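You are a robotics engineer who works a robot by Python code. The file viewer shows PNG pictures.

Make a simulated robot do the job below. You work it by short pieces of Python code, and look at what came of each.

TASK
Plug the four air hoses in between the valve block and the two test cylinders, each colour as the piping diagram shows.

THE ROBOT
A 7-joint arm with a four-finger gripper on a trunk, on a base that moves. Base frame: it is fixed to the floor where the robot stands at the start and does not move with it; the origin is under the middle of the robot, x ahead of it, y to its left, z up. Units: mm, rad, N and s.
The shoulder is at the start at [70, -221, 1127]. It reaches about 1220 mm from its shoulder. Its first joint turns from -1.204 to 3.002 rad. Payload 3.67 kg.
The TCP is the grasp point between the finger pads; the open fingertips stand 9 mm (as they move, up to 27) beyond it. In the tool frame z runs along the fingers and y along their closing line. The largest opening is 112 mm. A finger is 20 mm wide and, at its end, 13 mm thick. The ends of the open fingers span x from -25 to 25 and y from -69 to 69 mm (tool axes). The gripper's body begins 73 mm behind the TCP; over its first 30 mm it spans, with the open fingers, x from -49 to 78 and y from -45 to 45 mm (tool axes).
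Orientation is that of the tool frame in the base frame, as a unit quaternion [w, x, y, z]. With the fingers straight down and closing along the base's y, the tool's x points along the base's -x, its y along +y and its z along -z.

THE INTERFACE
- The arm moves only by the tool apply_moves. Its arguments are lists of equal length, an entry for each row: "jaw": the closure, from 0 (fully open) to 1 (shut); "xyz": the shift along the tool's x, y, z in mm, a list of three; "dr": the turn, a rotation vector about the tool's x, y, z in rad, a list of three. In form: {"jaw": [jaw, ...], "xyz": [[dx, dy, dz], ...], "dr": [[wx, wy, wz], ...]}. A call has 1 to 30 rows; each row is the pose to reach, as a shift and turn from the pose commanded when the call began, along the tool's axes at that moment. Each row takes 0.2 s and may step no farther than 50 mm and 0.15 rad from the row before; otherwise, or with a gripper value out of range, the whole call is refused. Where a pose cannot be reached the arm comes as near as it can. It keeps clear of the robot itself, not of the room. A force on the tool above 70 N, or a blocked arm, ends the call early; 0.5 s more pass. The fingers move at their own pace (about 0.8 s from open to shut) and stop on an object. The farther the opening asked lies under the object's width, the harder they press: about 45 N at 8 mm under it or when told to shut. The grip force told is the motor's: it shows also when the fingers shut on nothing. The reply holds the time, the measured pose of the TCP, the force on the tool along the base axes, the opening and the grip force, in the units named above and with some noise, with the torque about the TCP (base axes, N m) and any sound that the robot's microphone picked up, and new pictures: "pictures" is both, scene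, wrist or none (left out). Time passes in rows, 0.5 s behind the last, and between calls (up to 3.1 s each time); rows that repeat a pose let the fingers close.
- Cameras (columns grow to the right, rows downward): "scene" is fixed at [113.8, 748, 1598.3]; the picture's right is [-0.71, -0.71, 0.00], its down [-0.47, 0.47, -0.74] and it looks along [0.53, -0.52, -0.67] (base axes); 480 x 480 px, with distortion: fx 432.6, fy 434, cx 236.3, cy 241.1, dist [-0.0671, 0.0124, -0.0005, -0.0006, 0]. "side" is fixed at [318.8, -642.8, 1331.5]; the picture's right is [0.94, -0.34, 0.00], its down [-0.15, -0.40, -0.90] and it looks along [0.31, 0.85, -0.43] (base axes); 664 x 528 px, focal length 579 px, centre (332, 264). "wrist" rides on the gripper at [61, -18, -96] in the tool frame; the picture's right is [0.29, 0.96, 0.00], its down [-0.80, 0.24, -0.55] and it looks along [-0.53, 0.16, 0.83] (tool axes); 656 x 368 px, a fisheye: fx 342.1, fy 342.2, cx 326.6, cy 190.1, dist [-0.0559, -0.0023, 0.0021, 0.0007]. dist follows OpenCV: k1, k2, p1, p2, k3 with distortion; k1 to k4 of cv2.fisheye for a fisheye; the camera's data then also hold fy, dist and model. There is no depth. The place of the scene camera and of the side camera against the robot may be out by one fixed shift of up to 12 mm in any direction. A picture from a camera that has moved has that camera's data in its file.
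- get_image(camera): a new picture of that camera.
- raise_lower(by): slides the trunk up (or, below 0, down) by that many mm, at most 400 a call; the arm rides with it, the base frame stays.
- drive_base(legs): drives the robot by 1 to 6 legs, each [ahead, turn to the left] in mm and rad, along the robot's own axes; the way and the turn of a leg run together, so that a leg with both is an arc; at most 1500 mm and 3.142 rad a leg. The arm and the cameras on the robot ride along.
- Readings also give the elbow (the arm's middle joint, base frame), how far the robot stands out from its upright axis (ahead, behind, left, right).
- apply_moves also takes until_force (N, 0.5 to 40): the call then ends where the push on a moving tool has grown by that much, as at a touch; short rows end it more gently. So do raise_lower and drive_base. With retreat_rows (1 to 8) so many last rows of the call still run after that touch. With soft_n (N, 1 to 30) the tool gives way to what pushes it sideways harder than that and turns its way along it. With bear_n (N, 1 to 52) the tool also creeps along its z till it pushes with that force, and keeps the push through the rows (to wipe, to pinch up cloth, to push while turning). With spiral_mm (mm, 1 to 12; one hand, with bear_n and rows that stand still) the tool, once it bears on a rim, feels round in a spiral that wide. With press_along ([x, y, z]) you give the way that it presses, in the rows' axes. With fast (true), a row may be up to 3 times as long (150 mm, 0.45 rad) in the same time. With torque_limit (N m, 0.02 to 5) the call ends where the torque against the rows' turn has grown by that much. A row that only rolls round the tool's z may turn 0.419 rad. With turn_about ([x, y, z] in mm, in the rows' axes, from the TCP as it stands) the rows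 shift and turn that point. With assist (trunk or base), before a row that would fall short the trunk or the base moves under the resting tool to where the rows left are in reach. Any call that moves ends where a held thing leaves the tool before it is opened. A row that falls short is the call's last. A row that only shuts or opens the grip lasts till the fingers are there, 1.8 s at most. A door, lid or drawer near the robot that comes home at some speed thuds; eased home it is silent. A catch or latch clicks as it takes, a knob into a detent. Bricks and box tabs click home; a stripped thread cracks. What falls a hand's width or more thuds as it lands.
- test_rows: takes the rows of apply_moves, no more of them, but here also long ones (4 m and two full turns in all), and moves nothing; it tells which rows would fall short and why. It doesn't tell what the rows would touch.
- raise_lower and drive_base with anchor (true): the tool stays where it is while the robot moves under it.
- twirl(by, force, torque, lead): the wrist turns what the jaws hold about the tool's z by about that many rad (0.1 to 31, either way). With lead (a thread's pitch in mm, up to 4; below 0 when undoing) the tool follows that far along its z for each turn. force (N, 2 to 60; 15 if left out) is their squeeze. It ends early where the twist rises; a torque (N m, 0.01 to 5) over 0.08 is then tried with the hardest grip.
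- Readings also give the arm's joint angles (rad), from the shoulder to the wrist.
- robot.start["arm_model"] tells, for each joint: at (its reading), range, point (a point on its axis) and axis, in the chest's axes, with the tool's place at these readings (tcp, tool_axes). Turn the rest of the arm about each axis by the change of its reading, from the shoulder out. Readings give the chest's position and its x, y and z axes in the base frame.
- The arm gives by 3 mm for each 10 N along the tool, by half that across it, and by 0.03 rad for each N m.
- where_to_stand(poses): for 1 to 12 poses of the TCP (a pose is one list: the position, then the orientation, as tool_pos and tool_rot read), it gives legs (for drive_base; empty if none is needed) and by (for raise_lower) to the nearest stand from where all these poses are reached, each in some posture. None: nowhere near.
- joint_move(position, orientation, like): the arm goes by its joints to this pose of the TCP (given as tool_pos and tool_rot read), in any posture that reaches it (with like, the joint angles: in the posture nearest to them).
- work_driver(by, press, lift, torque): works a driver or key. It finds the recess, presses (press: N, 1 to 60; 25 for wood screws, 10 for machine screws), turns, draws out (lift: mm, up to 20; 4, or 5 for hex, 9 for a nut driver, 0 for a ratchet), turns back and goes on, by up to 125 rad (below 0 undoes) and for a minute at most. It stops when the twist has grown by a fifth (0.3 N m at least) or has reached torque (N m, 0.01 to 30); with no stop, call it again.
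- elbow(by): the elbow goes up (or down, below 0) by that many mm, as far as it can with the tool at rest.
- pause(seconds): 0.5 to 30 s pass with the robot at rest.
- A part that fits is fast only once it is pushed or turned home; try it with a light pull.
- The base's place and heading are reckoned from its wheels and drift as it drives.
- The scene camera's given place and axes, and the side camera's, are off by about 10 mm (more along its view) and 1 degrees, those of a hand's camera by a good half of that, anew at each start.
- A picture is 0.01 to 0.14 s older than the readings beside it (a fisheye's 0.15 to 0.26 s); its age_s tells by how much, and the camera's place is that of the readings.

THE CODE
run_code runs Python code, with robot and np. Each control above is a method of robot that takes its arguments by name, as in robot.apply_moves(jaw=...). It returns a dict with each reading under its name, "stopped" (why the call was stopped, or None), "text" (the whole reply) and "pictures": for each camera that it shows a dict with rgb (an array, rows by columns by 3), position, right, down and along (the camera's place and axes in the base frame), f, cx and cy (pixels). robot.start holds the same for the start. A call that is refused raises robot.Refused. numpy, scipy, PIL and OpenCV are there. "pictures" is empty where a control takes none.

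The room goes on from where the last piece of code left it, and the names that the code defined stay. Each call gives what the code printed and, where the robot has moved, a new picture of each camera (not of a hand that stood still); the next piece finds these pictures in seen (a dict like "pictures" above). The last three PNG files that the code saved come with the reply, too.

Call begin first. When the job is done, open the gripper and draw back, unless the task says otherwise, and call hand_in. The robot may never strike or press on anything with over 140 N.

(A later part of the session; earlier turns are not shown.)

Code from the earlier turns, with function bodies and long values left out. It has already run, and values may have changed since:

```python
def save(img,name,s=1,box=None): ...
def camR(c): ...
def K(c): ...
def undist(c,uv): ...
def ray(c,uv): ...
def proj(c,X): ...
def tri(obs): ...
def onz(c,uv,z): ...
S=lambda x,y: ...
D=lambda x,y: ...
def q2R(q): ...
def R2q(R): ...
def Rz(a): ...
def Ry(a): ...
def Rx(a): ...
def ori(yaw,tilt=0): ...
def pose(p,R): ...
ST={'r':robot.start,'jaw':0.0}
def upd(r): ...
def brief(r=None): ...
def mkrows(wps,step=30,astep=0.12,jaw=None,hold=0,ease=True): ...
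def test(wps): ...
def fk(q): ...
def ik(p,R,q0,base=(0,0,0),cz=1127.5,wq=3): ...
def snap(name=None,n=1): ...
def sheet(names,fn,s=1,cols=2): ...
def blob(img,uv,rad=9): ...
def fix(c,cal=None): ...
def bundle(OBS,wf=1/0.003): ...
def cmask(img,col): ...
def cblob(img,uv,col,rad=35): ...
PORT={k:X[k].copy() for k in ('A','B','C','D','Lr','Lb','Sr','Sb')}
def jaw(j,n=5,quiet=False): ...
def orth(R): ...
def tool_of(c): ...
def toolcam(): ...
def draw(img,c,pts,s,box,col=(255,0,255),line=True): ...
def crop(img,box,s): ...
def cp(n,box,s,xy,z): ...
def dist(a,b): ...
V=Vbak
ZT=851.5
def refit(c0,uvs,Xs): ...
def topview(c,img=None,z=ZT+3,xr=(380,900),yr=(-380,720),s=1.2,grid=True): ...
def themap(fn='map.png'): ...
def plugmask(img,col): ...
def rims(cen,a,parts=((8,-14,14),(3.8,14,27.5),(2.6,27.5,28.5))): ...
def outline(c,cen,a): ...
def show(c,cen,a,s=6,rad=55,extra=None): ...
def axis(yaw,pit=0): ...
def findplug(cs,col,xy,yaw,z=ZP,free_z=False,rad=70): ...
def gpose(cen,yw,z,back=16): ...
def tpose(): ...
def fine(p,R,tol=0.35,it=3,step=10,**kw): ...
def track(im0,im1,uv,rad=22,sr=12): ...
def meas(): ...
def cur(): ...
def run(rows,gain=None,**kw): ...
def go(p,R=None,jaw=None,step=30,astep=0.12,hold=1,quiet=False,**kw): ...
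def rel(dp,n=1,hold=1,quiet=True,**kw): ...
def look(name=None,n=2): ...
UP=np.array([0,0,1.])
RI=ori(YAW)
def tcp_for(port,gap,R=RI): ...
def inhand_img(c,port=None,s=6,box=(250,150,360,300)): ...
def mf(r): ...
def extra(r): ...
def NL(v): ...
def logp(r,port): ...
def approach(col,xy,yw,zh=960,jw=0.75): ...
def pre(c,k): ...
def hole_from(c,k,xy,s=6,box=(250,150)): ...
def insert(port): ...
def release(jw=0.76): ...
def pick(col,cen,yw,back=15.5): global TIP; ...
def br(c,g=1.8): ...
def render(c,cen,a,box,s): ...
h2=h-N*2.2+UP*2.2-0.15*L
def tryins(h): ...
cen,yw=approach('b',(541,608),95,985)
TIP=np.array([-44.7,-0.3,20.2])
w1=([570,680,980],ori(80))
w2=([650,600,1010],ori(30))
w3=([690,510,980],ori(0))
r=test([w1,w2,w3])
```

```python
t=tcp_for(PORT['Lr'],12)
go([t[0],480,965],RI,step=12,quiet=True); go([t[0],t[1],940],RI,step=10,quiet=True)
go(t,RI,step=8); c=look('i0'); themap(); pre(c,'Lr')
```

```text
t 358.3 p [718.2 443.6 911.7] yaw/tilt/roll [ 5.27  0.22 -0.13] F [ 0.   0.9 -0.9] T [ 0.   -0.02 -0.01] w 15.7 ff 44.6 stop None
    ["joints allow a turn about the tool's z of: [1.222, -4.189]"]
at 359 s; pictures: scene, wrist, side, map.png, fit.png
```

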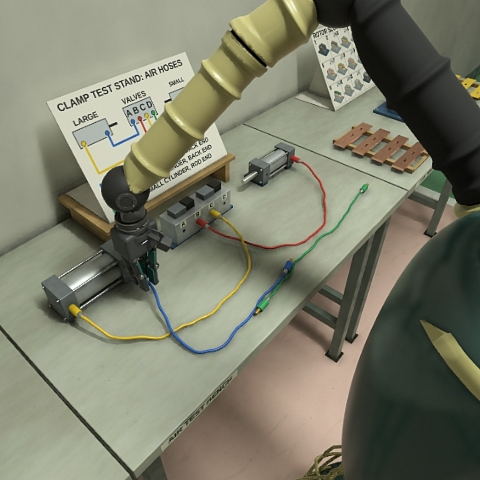

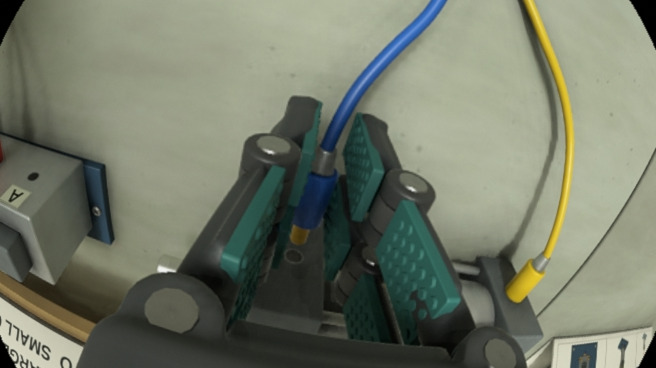

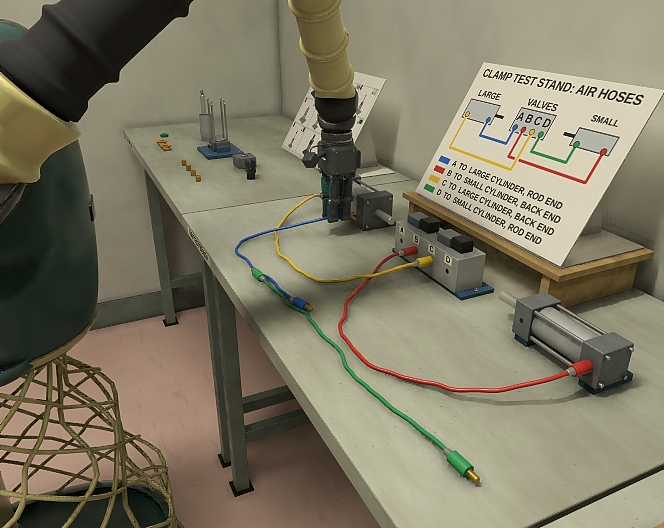

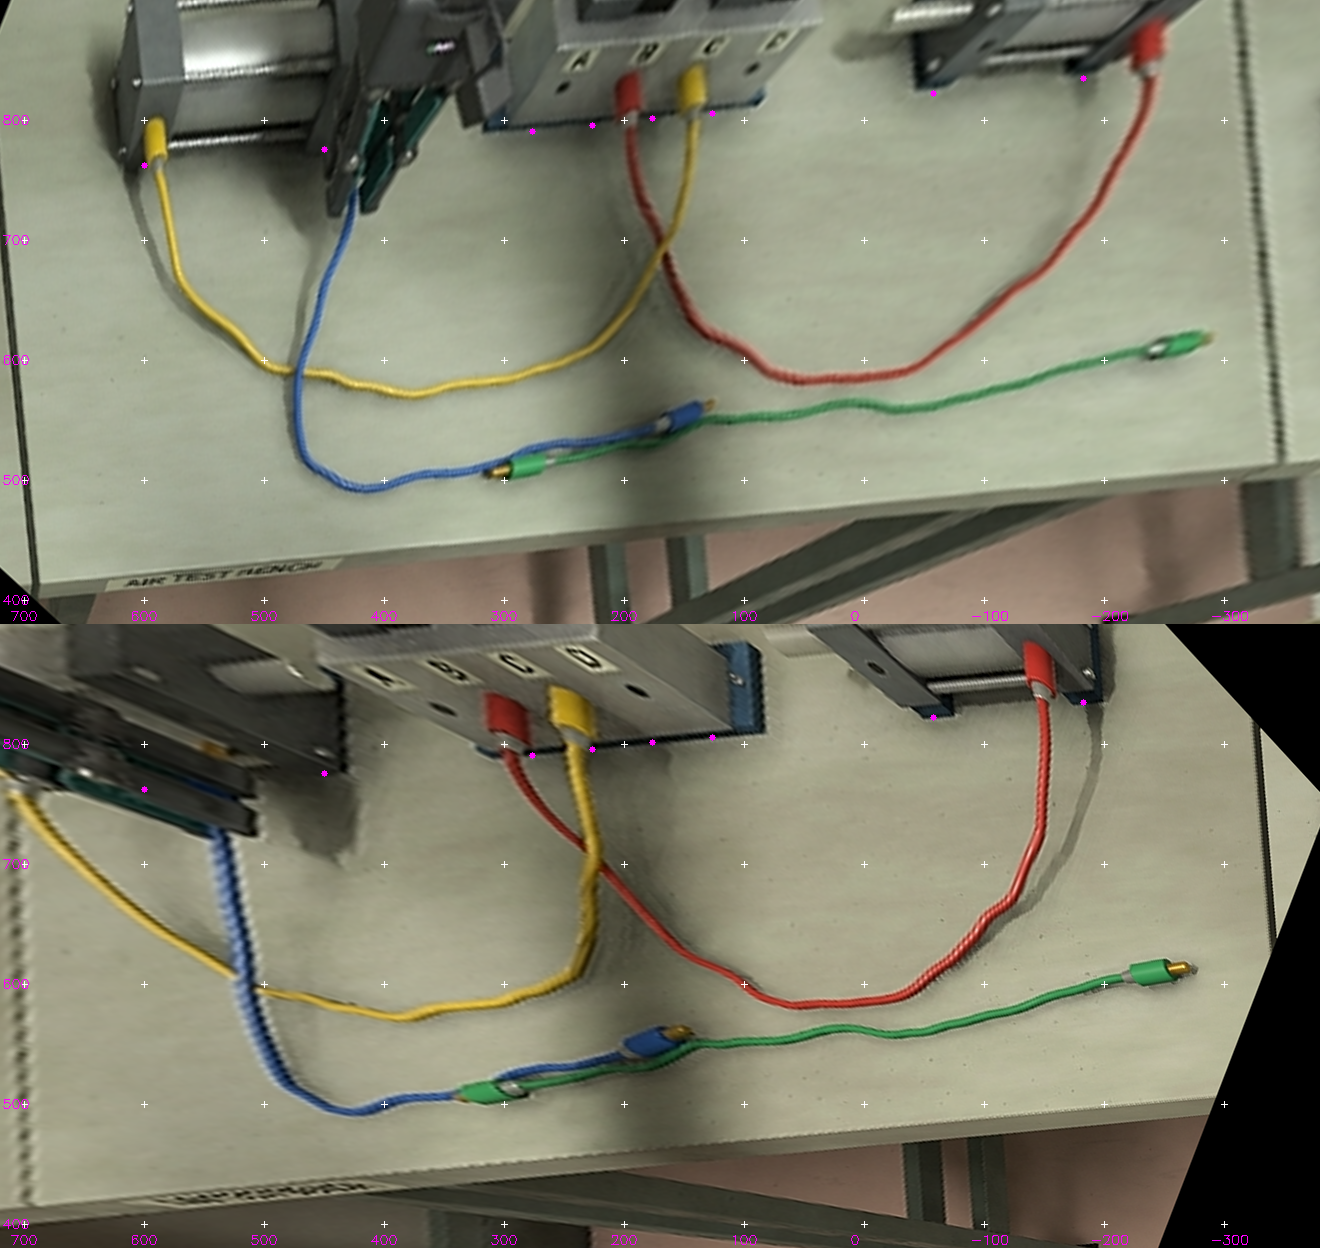

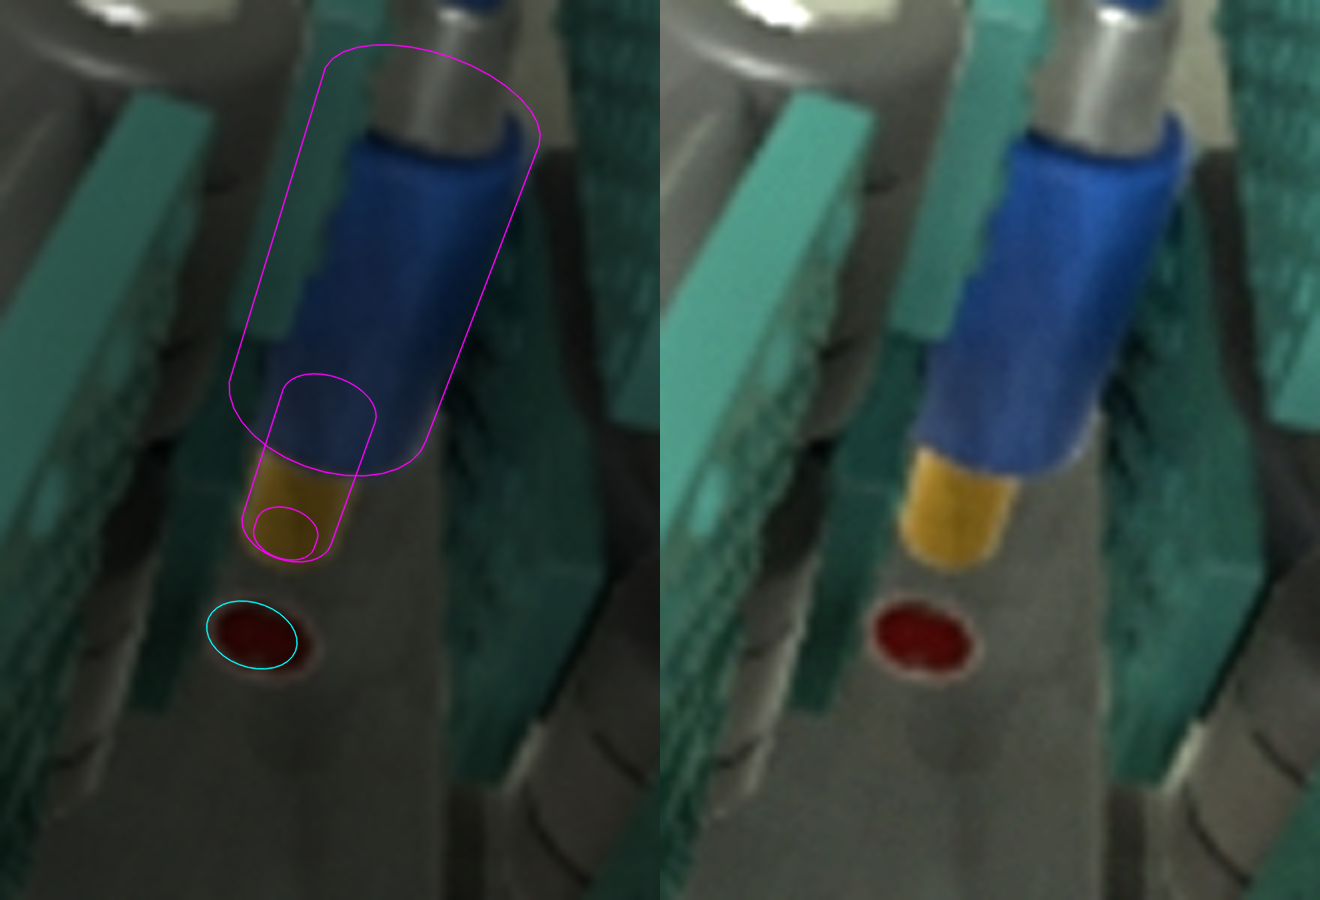

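```python
TIP=np.array([-45.1,-0.1,20.2])
h=hole_from(c,'Lr',(263,637))
tryins(h); themap()
```

```text
hole shift [-0.    1.02  0.04]
cmd [-2.5 -0.   0. ] meas [-2.72 -0.52  0.5 ] F [-0.09  0.11 -0.5 ] w 15.7 []
cmd [-1. -0.  0.] meas [-0.66 -0.2   0.01] F [ 0.29 -0.04 -0.42] w 15.7 []
cmd [ 0.5 -0.   0. ] meas [ 0.16 -0.5   0.72] F [ 0.23  0.15 -0.41] w 15.7 []
cmd [ 2. -0.  0.] meas [ 1.37 -0.66  0.27] F [ 0.44  0.18 -0.11] w 15.6 []
cmd [ 3.5 -0.   0. ] meas [ 2.87 -0.17  0.03] F [-0.75 -0.12 -1.24] w 15.6 []
cmd [ 5.   -0.   -0.19] meas [ 3.78 -0.3  -1.48] F [-1.76  0.82 -3.88] w 15.6 []
cmd [ 6.5  -0.   -0.77] meas [ 4.73 -0.63 -1.53] F [-2.64  0.79 -3.11] w 15.6 []
cmd [ 8.   -0.   -1.23] meas [ 6.89  0.06 -1.09] F [-3.21 -0.79 -0.6 ] w 15.6 []
cmd [ 9.5  -0.   -1.23] meas [ 8.43  0.43 -0.66] F [-3.15  0.3  -0.14] w 15.6 []
cmd [11.   -0.   -1.23] meas [ 9.85  0.85 -1.2 ] F [-4.42 -0.13 -1.77] w 15.6 []
cmd [12.5 -0.  -1.5] meas [ 9.62 -0.68 -1.58] F [-7.15  0.32  0.24] w 15.6 []
cmd [14.  -0.  -1.5] meas [10.91  0.11 -2.12] F [-9.61 -0.52  0.56] w 15.6 []
cmd [15.5 -0.  -1.5] meas [10.44  0.15 -0.82] F [-11.36  -0.04   0.47] w 15.6 []
cmd [17.  -0.  -1.5] meas [13.71 -0.59 -1.39] F [-10.1   -0.73  -0.25] w 15.6 []
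cmd [18.5 -0.  -1.5] meas [15.24 -0.33 -1.22] F [-9.51 -0.62 -0.48] w 15.6 ['heard: snap']
cmd [20.  -0.  -1.5] meas [15.51 -0.32 -1.18] F [-11.41  -1.29  -0.47] w 15.6 []
cmd [21.5  -0.19 -1.5 ] meas [15.57  0.15 -0.96] F [-16.08  -1.43  -0.03] w 15.6 []
snap True
cmd [16.68 -0.19 -1.5 ] meas [15.44 -0.15 -1.2 ] F [-3.76 -0.8  -0.55] w 15.6 []
cmd [15.48 -0.19 -1.5 ] meas [15.44 -0.92 -1.42] F [-1.    0.32 -0.31] w 15.6 []
cmd [14.28 -0.19 -1.5 ] meas [15.7  -0.66 -1.6 ] F [3.26 0.59 0.23] w 15.6 []
cmd [13.08 -0.19 -1.5 ] meas [15.39  0.22 -1.15] F [ 7.12  0.29 -0.03] w 15.6 []
cmd [15.78 -0.14 -1.51] meas [15.65 -0.08 -1.88] F [-0.11  0.27  0.98] w 15.6 []
holds True
t 382.4 p [745.3 447.6 979.4] yaw/tilt/roll [ 5.27  0.1  -0.23] F [ 0.3 -0.4  0.2] T [ 0.    0.   -0.02] w 27.2 ff 0.0 stop None
    ['mean force: [0.1, -0.06, -0.23]']
at 382 s; pictures: scene, wrist, side, a.png, map.png
```

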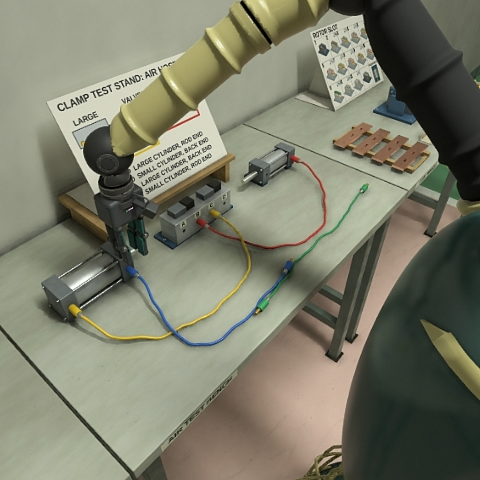

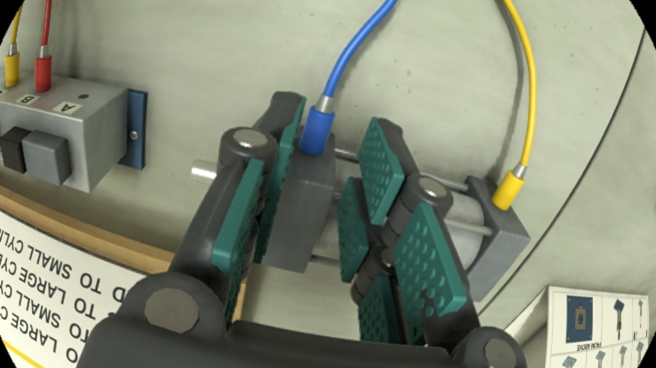

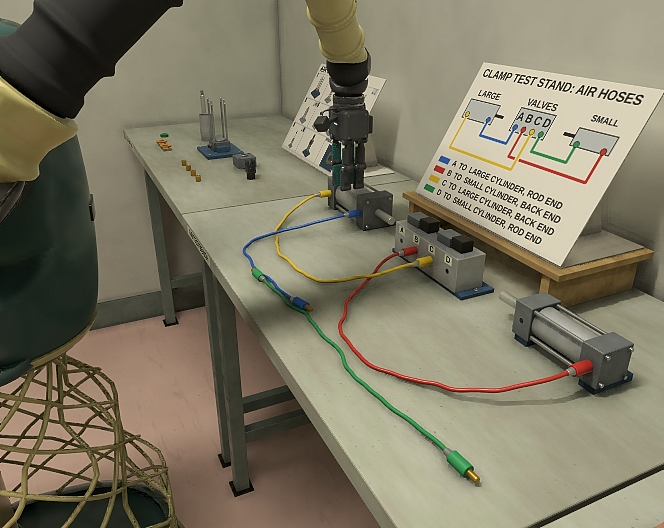

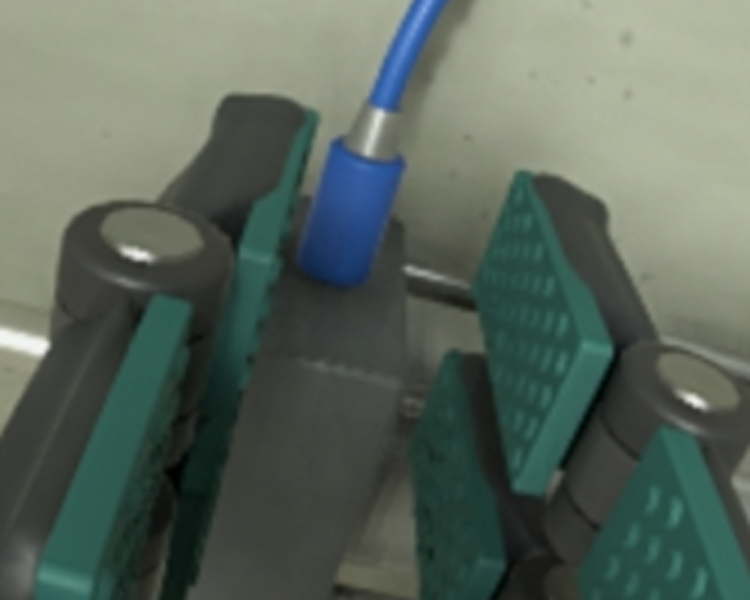

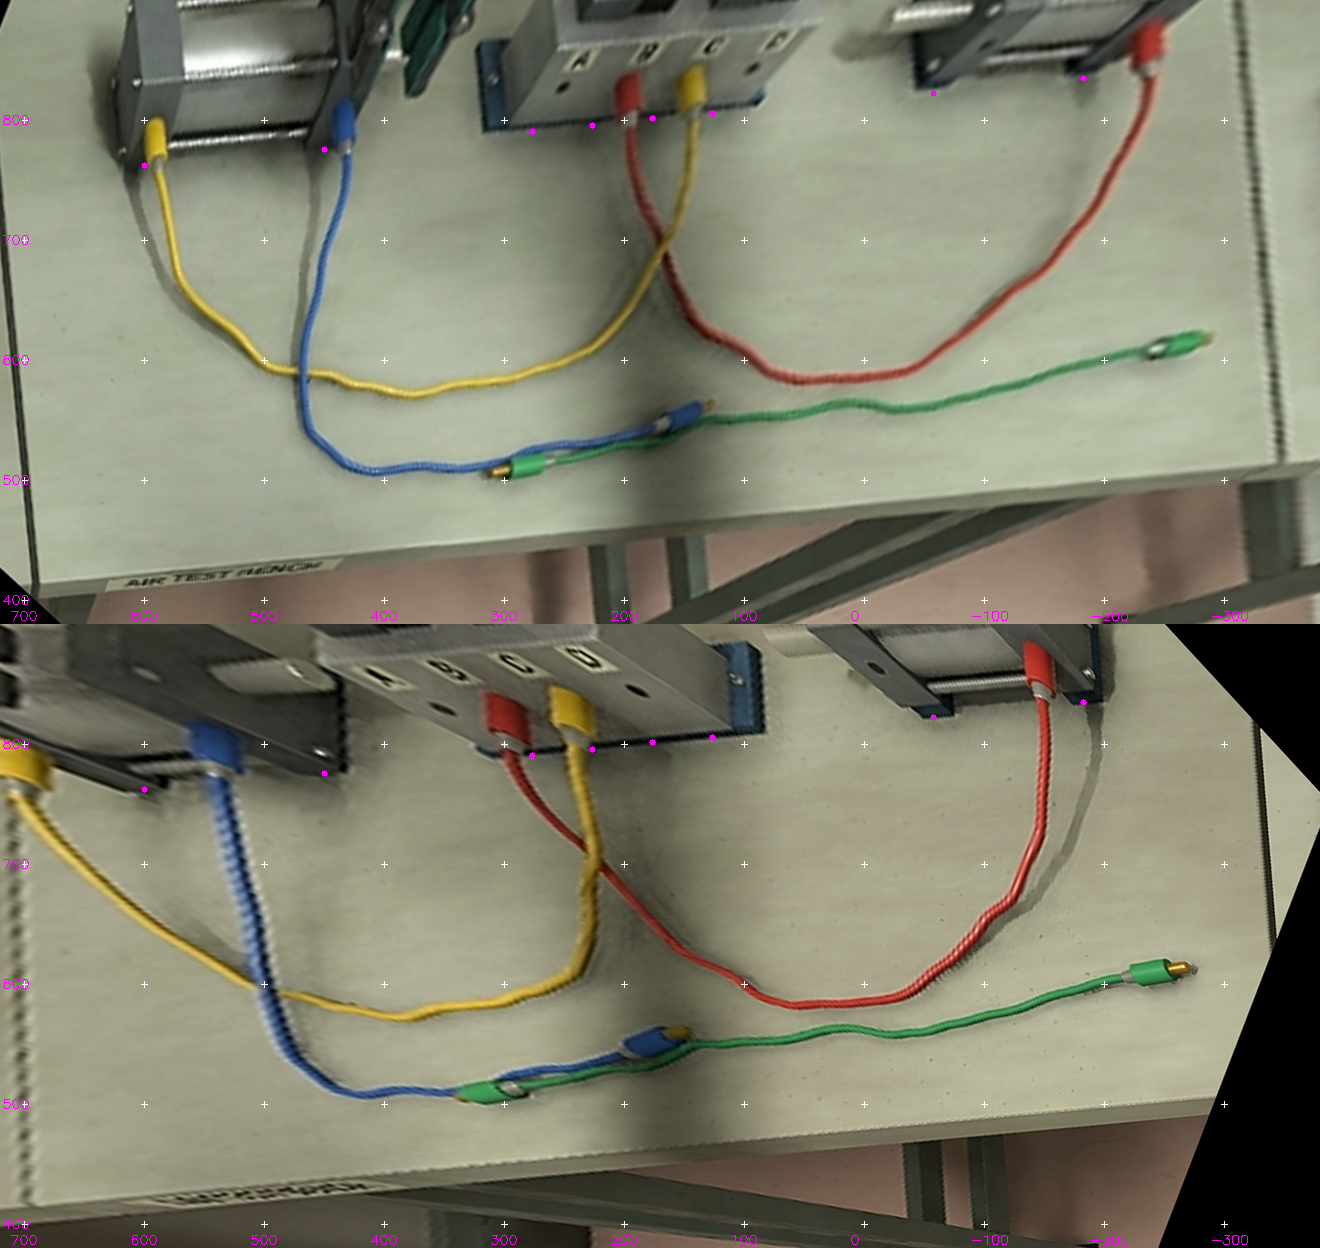

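```python
r=test([([650,300,985],ori(-20)),([549,165,985],ori(-66)),([549,165,878],ori(-66)),([580,170,878],ori(-66))])
if 'every row' in r['text']:
    go([650,300,985],ori(-20),quiet=True)
    cen,yw=approach('b',(555,150),-66,985); print(ST['r']['joint angles']); brief()
    c=V['h']; save(topview(fix(c),z=ZT+4,xr=(490,650),yr=(60,260),s=5),'a.png')
```

```text
every row is in reach
plug b [547.59 159.14 859.5 ] yaw -66.7 score 0.79
[2.7, 0.044, 0.209, 2.384, -0.384, -0.353, 1.676]
t 387.9 p [548.6 164.1 920.1] yaw/tilt/roll [-66.17   0.25   0.03] F [-0.1 -0.6 -1.2] T [ 0.   -0.01  0.04] w 27.2 ff 0.0 stop None
    ['mean force: [0.33, -0.16, 0.45]']
at 388 s; pictures: scene, wrist, side, fit.png, a.png
```

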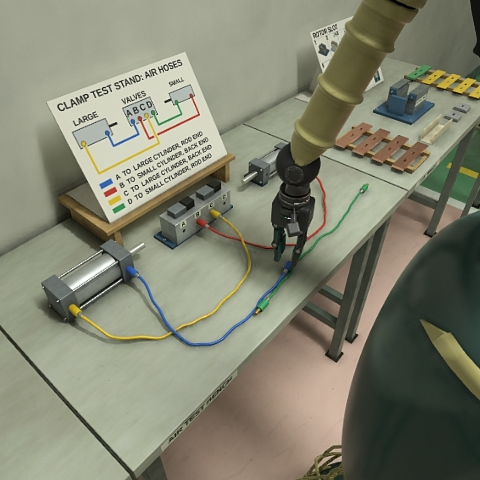

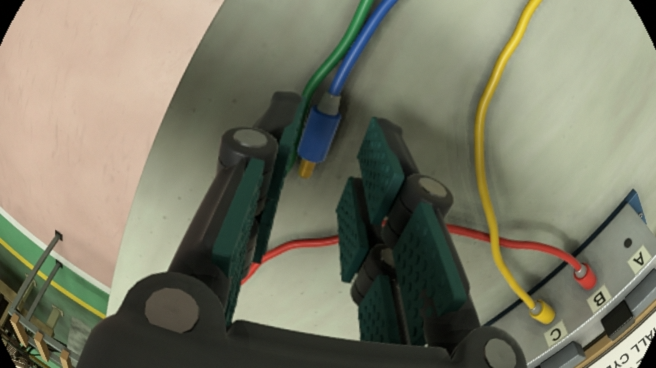

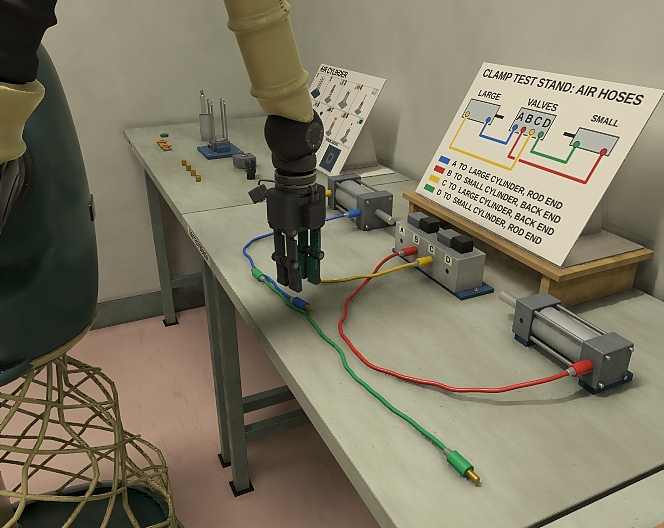

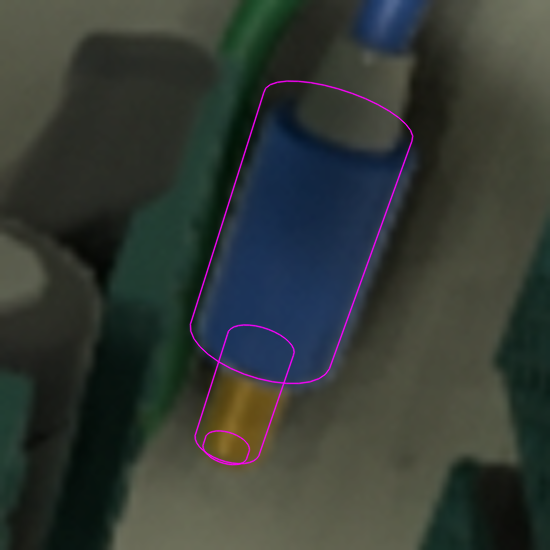

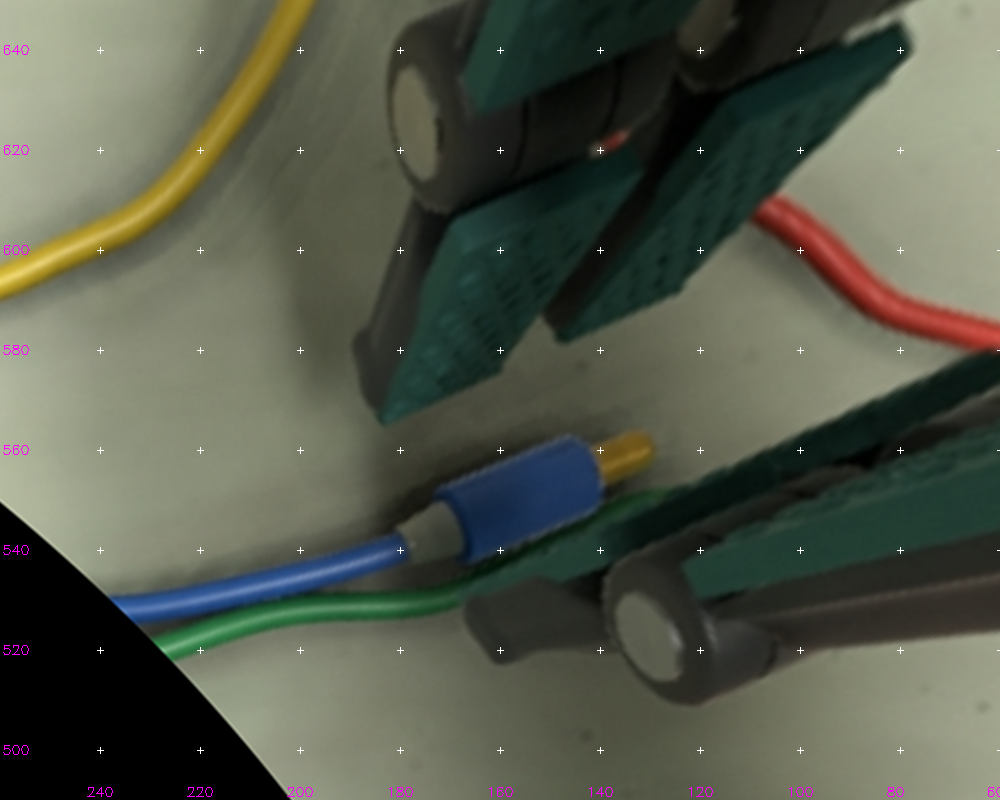

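```python
go(gpose(cen,yw,897),ori(yw),step=10,quiet=True); c=look('h'); cen,yw,im=findplug([c],'b',cen[:2],yw)
r=go(gpose(cen,yw,884.6),ori(yw),step=3,until_force=3)
if not r['stopped']:
    jaw(0.84); c1=look()
    p,R=cur(); r=go(p+axis(yw+90)*28,ori(yw+4),step=4,until_force=4); c2=look()
    jaw(0.75); rel(UP*25,n=3); c=look('h'); cen,yw,im=findplug([c],'b',cen[:2]+axis(yw+90)[:2]*27,yw+4)
    save(np.hstack([crop(br(k,1.3),(230,60,430,280),3) for k in (c1,c2,c)]),'a.png'); save(im,'fit.png')
```

```text
plug b [547.43 158.05 859.5 ] yaw -66.7 score 0.77
t 391.1 p [540.5 172.5 882.8] yaw/tilt/roll [-66.59   0.16  -0.03] F [-0.3  0.2  0.5] T [ 0.01 -0.03 -0.01] w 27.2 ff 0.0 stop None
    ["joints allow a turn about the tool's z of: [2.094, -5.585]"]
t 392.5 p [540.7 172.3 882.6] yaw/tilt/roll [-66.59   0.16  -0.03] F [ 0.8  0.6 -0.1] T [-0.01 -0.01  0.  ] w 18.2 ff 0.0 stop None
    ['mean force: [-0.03, 0.06, -0.03]', "joints allow a turn about the tool's z of: [2.094, -5.585]"]
t 395.0 p [566.5 183.7 884.2] yaw/tilt/roll [-62.77   0.02  -0.26] F [-0.8  0.1 -0.1] T [-0.04  0.   -0.01] w 18.2 ff 0.0 stop None
    ["joints allow a turn about the tool's z of: [1.92, -5.411]"]
t 396.9 p [566.5 183.3 884.1] yaw/tilt/roll [-62.77  -0.04  -0.16] F [ 0.4  0.6 -0.5] T [ 0.   -0.01  0.  ] w 27.8 ff 0.1 stop None
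    ['mean force: [0.0, -0.12, -0.1]', "joints allow a turn about the tool's z of: [1.92, -5.411]"]
plug b [575.02 167.09 859.5 ] yaw -55.7 score 0.75
at 399 s; pictures: scene, wrist, side, a.png, fit.png
```

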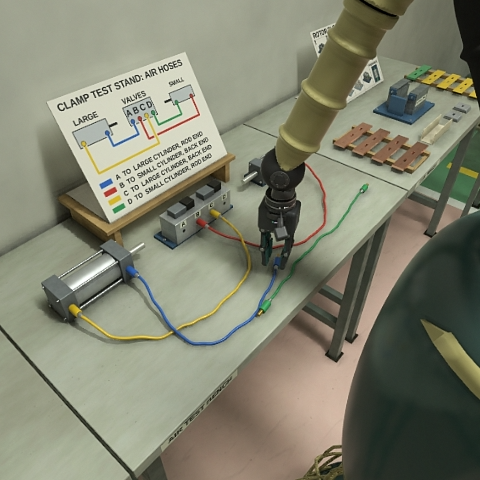

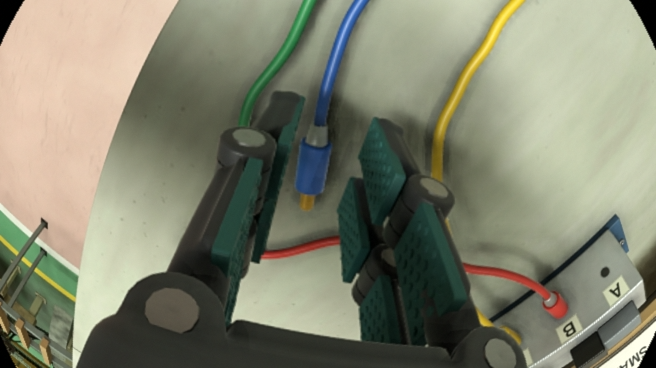

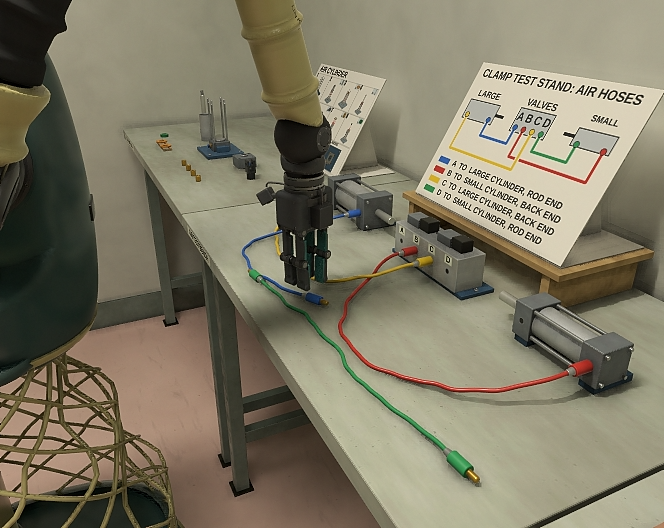

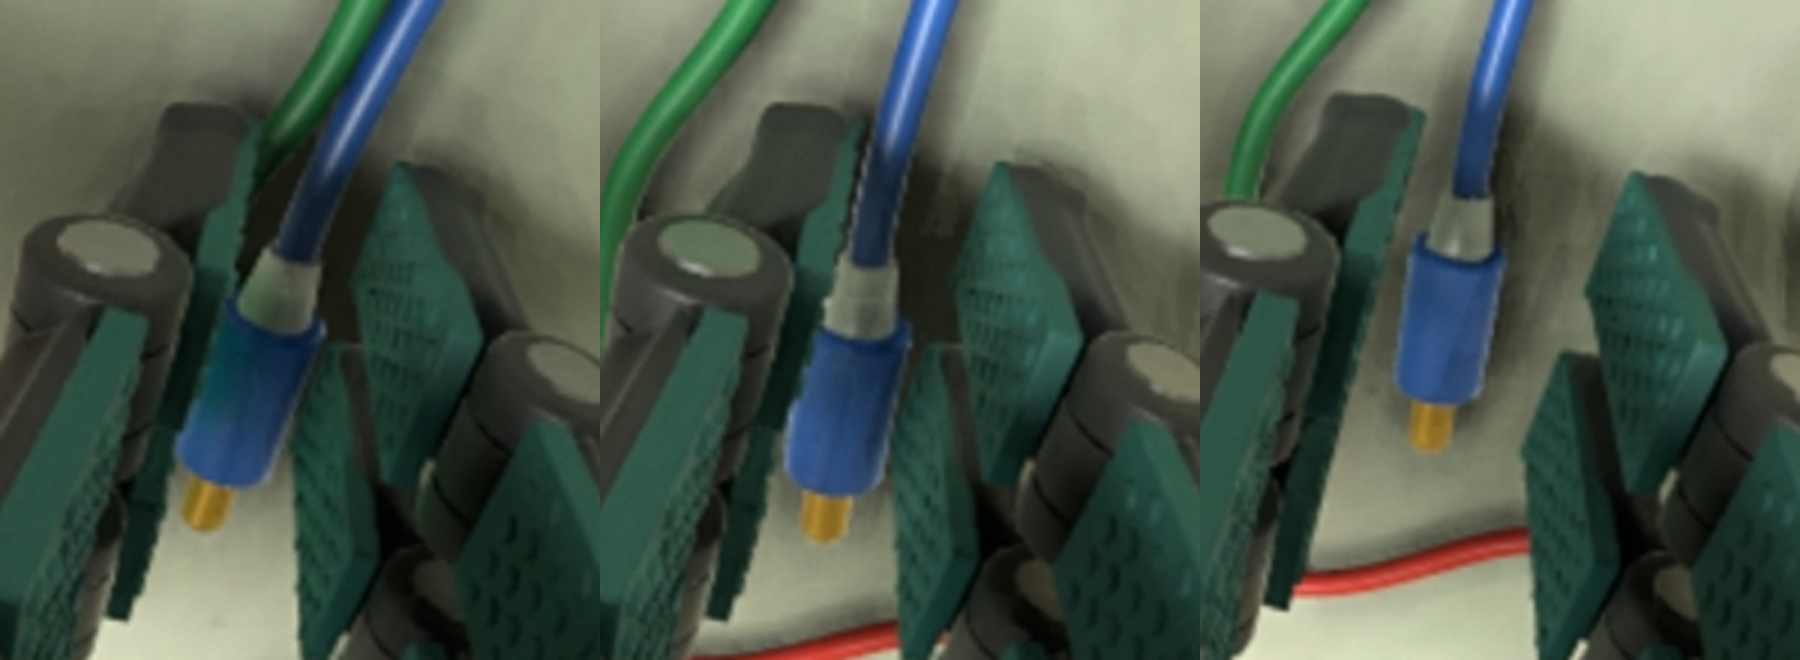

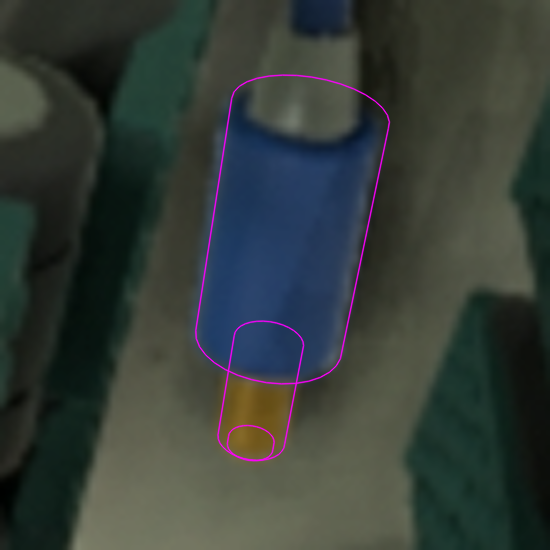

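```python
_pm=plugmask
def plugmask(img,col):
    m=_pm(img,col)
    if col=='b':
        i=img.astype(int); m|=(i[...,2]-i[...,1]>12)&(i[...,2]-i[...,0]>22)
    return m
cen,yw,im=findplug([V['h']],'b',cen[:2],yw)
r=go(gpose(cen,yw,884.3),ori(yw),step=4,until_force=3,quiet=True)
if not r['stopped']:
    jaw(0.84,quiet=True); p,R=cur(); r=go(p+axis(yw+90)*9,ori(yw-3),step=3,until_force=4,quiet=True)
    jaw(0.77,quiet=True); rel(UP*10,n=2); c=look('h'); cen,yw,im=findplug([c],'b',cen[:2]+axis(yw+90)[:2]*8,yw)
    tv=topview(fix(c),z=ZT+4,xr=(490,650),yr=(60,260),s=5); save(tv,'a.png')
    pick('b',cen,yw); print(TIP)
```

```text
plug b [574.78 167.04 859.5 ] yaw -55.3 score 0.83
plug b [581.66 170.75 859.5 ] yaw -51.3 score 0.82
plug b [580.56 170.17 859.5 ] yaw -50.8 score 0.82
touch at 877.9 [-0.49  0.1   2.9 ]
plug b [581.72 169.89 859.15] yaw -51.5 score 0.86
in tool [-16.39   0.77  20.2 ]
t 415.4 p [570.4 182.5 878.8] yaw/tilt/roll [-50.57  -0.05  -0.15] F [-0.5 -0.4 -0.1] T [ 0.   -0.01 -0.05] w 15.4 ff 44.7 stop None
    ['mean force: [0.13, -0.17, 0.09]', "joints allow a turn about the tool's z of: [2.094, -5.236]"]
[-44.89  -0.6   20.2 ]
at 416 s; pictures: scene, wrist, side, a.png, fit.png
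```

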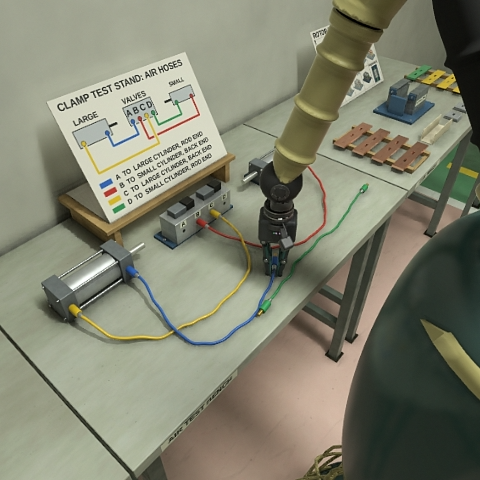

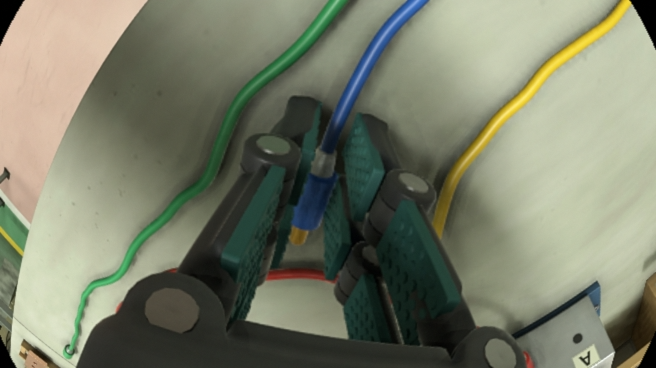

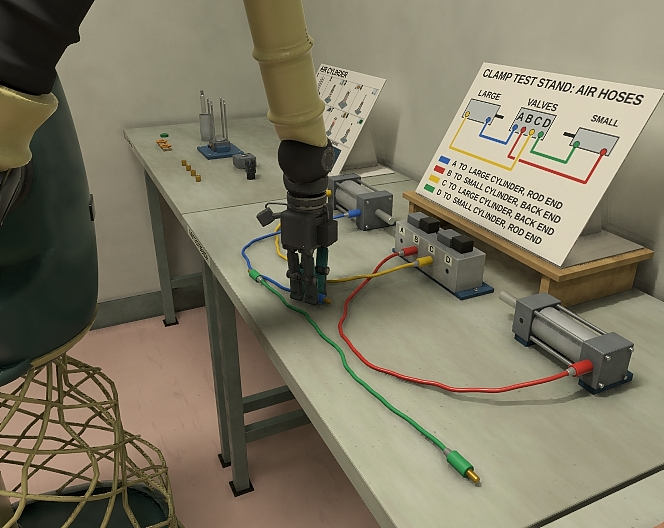

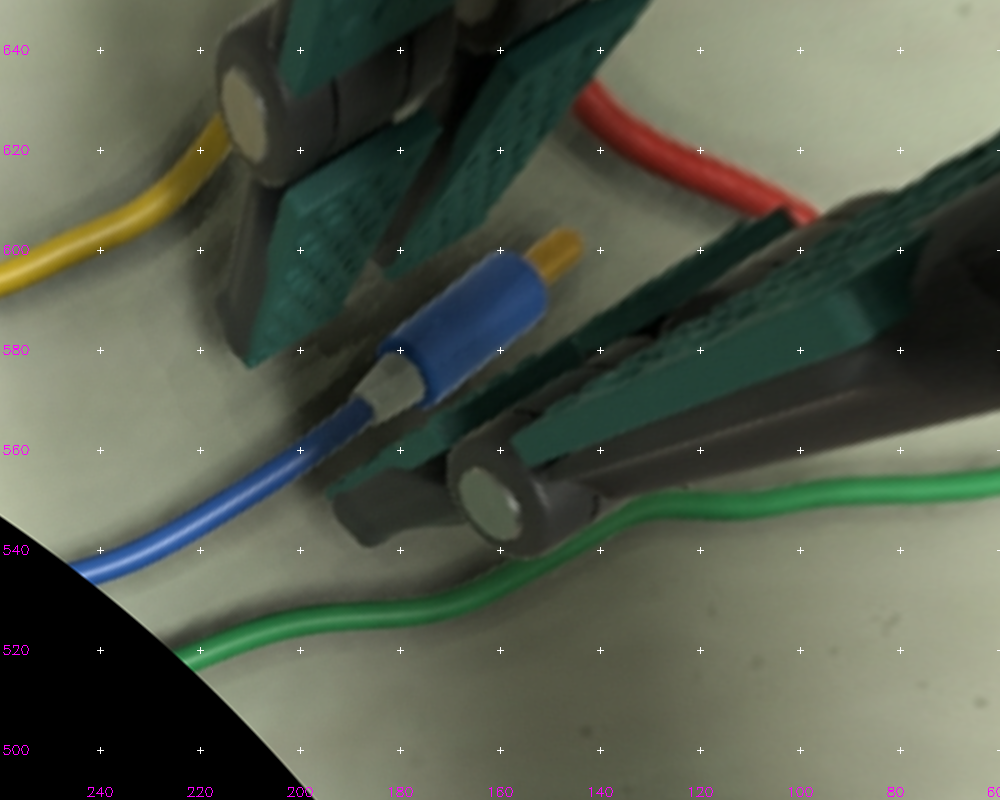

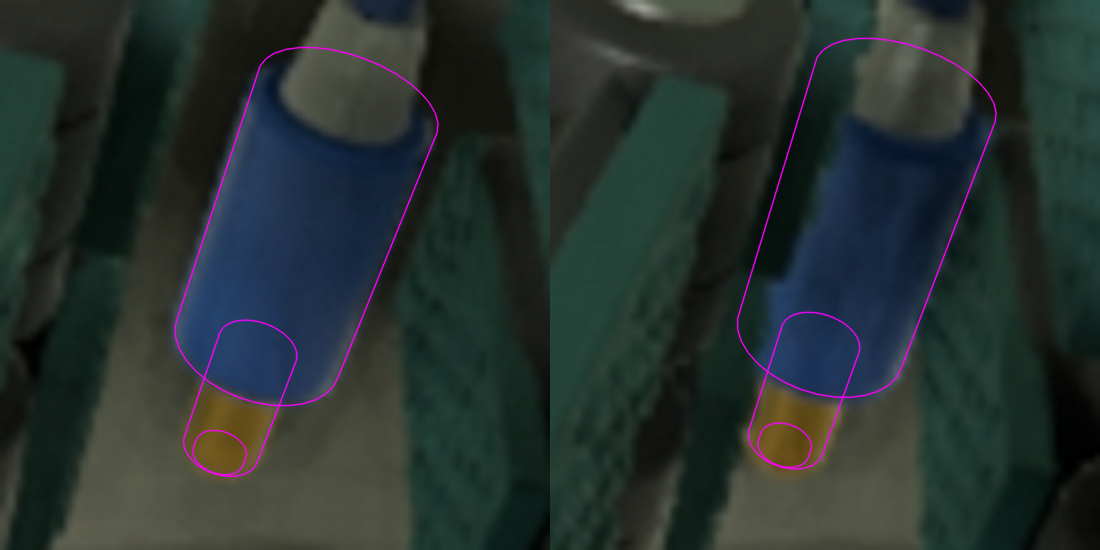

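```python
TIP=np.array([-45.1,-0.3,20.2]); t=tcp_for(PORT['A'],12)
p,R=cur(); go(p+[8,0,60],R,step=12,quiet=True); go([665,225,955],ori(-25),step=15,quiet=True); go([t[0],t[1],945],RI,step=12,quiet=True)
go(t,RI,step=8); c=look('i0'); themap(); pre(c,'A')
```

```text
t 423.1 p [733.8 270.4 909.6] yaw/tilt/roll [ 5.5 -0.   0. ] F [ 0.4  0.2 -1.2] T [ 0.02 -0.01 -0.02] w 15.4 ff 44.8 stop None
    ["joints allow a turn about the tool's z of: [2.443, -4.014]"]
at 424 s; pictures: scene, wrist, side, map.png, fit.png
```

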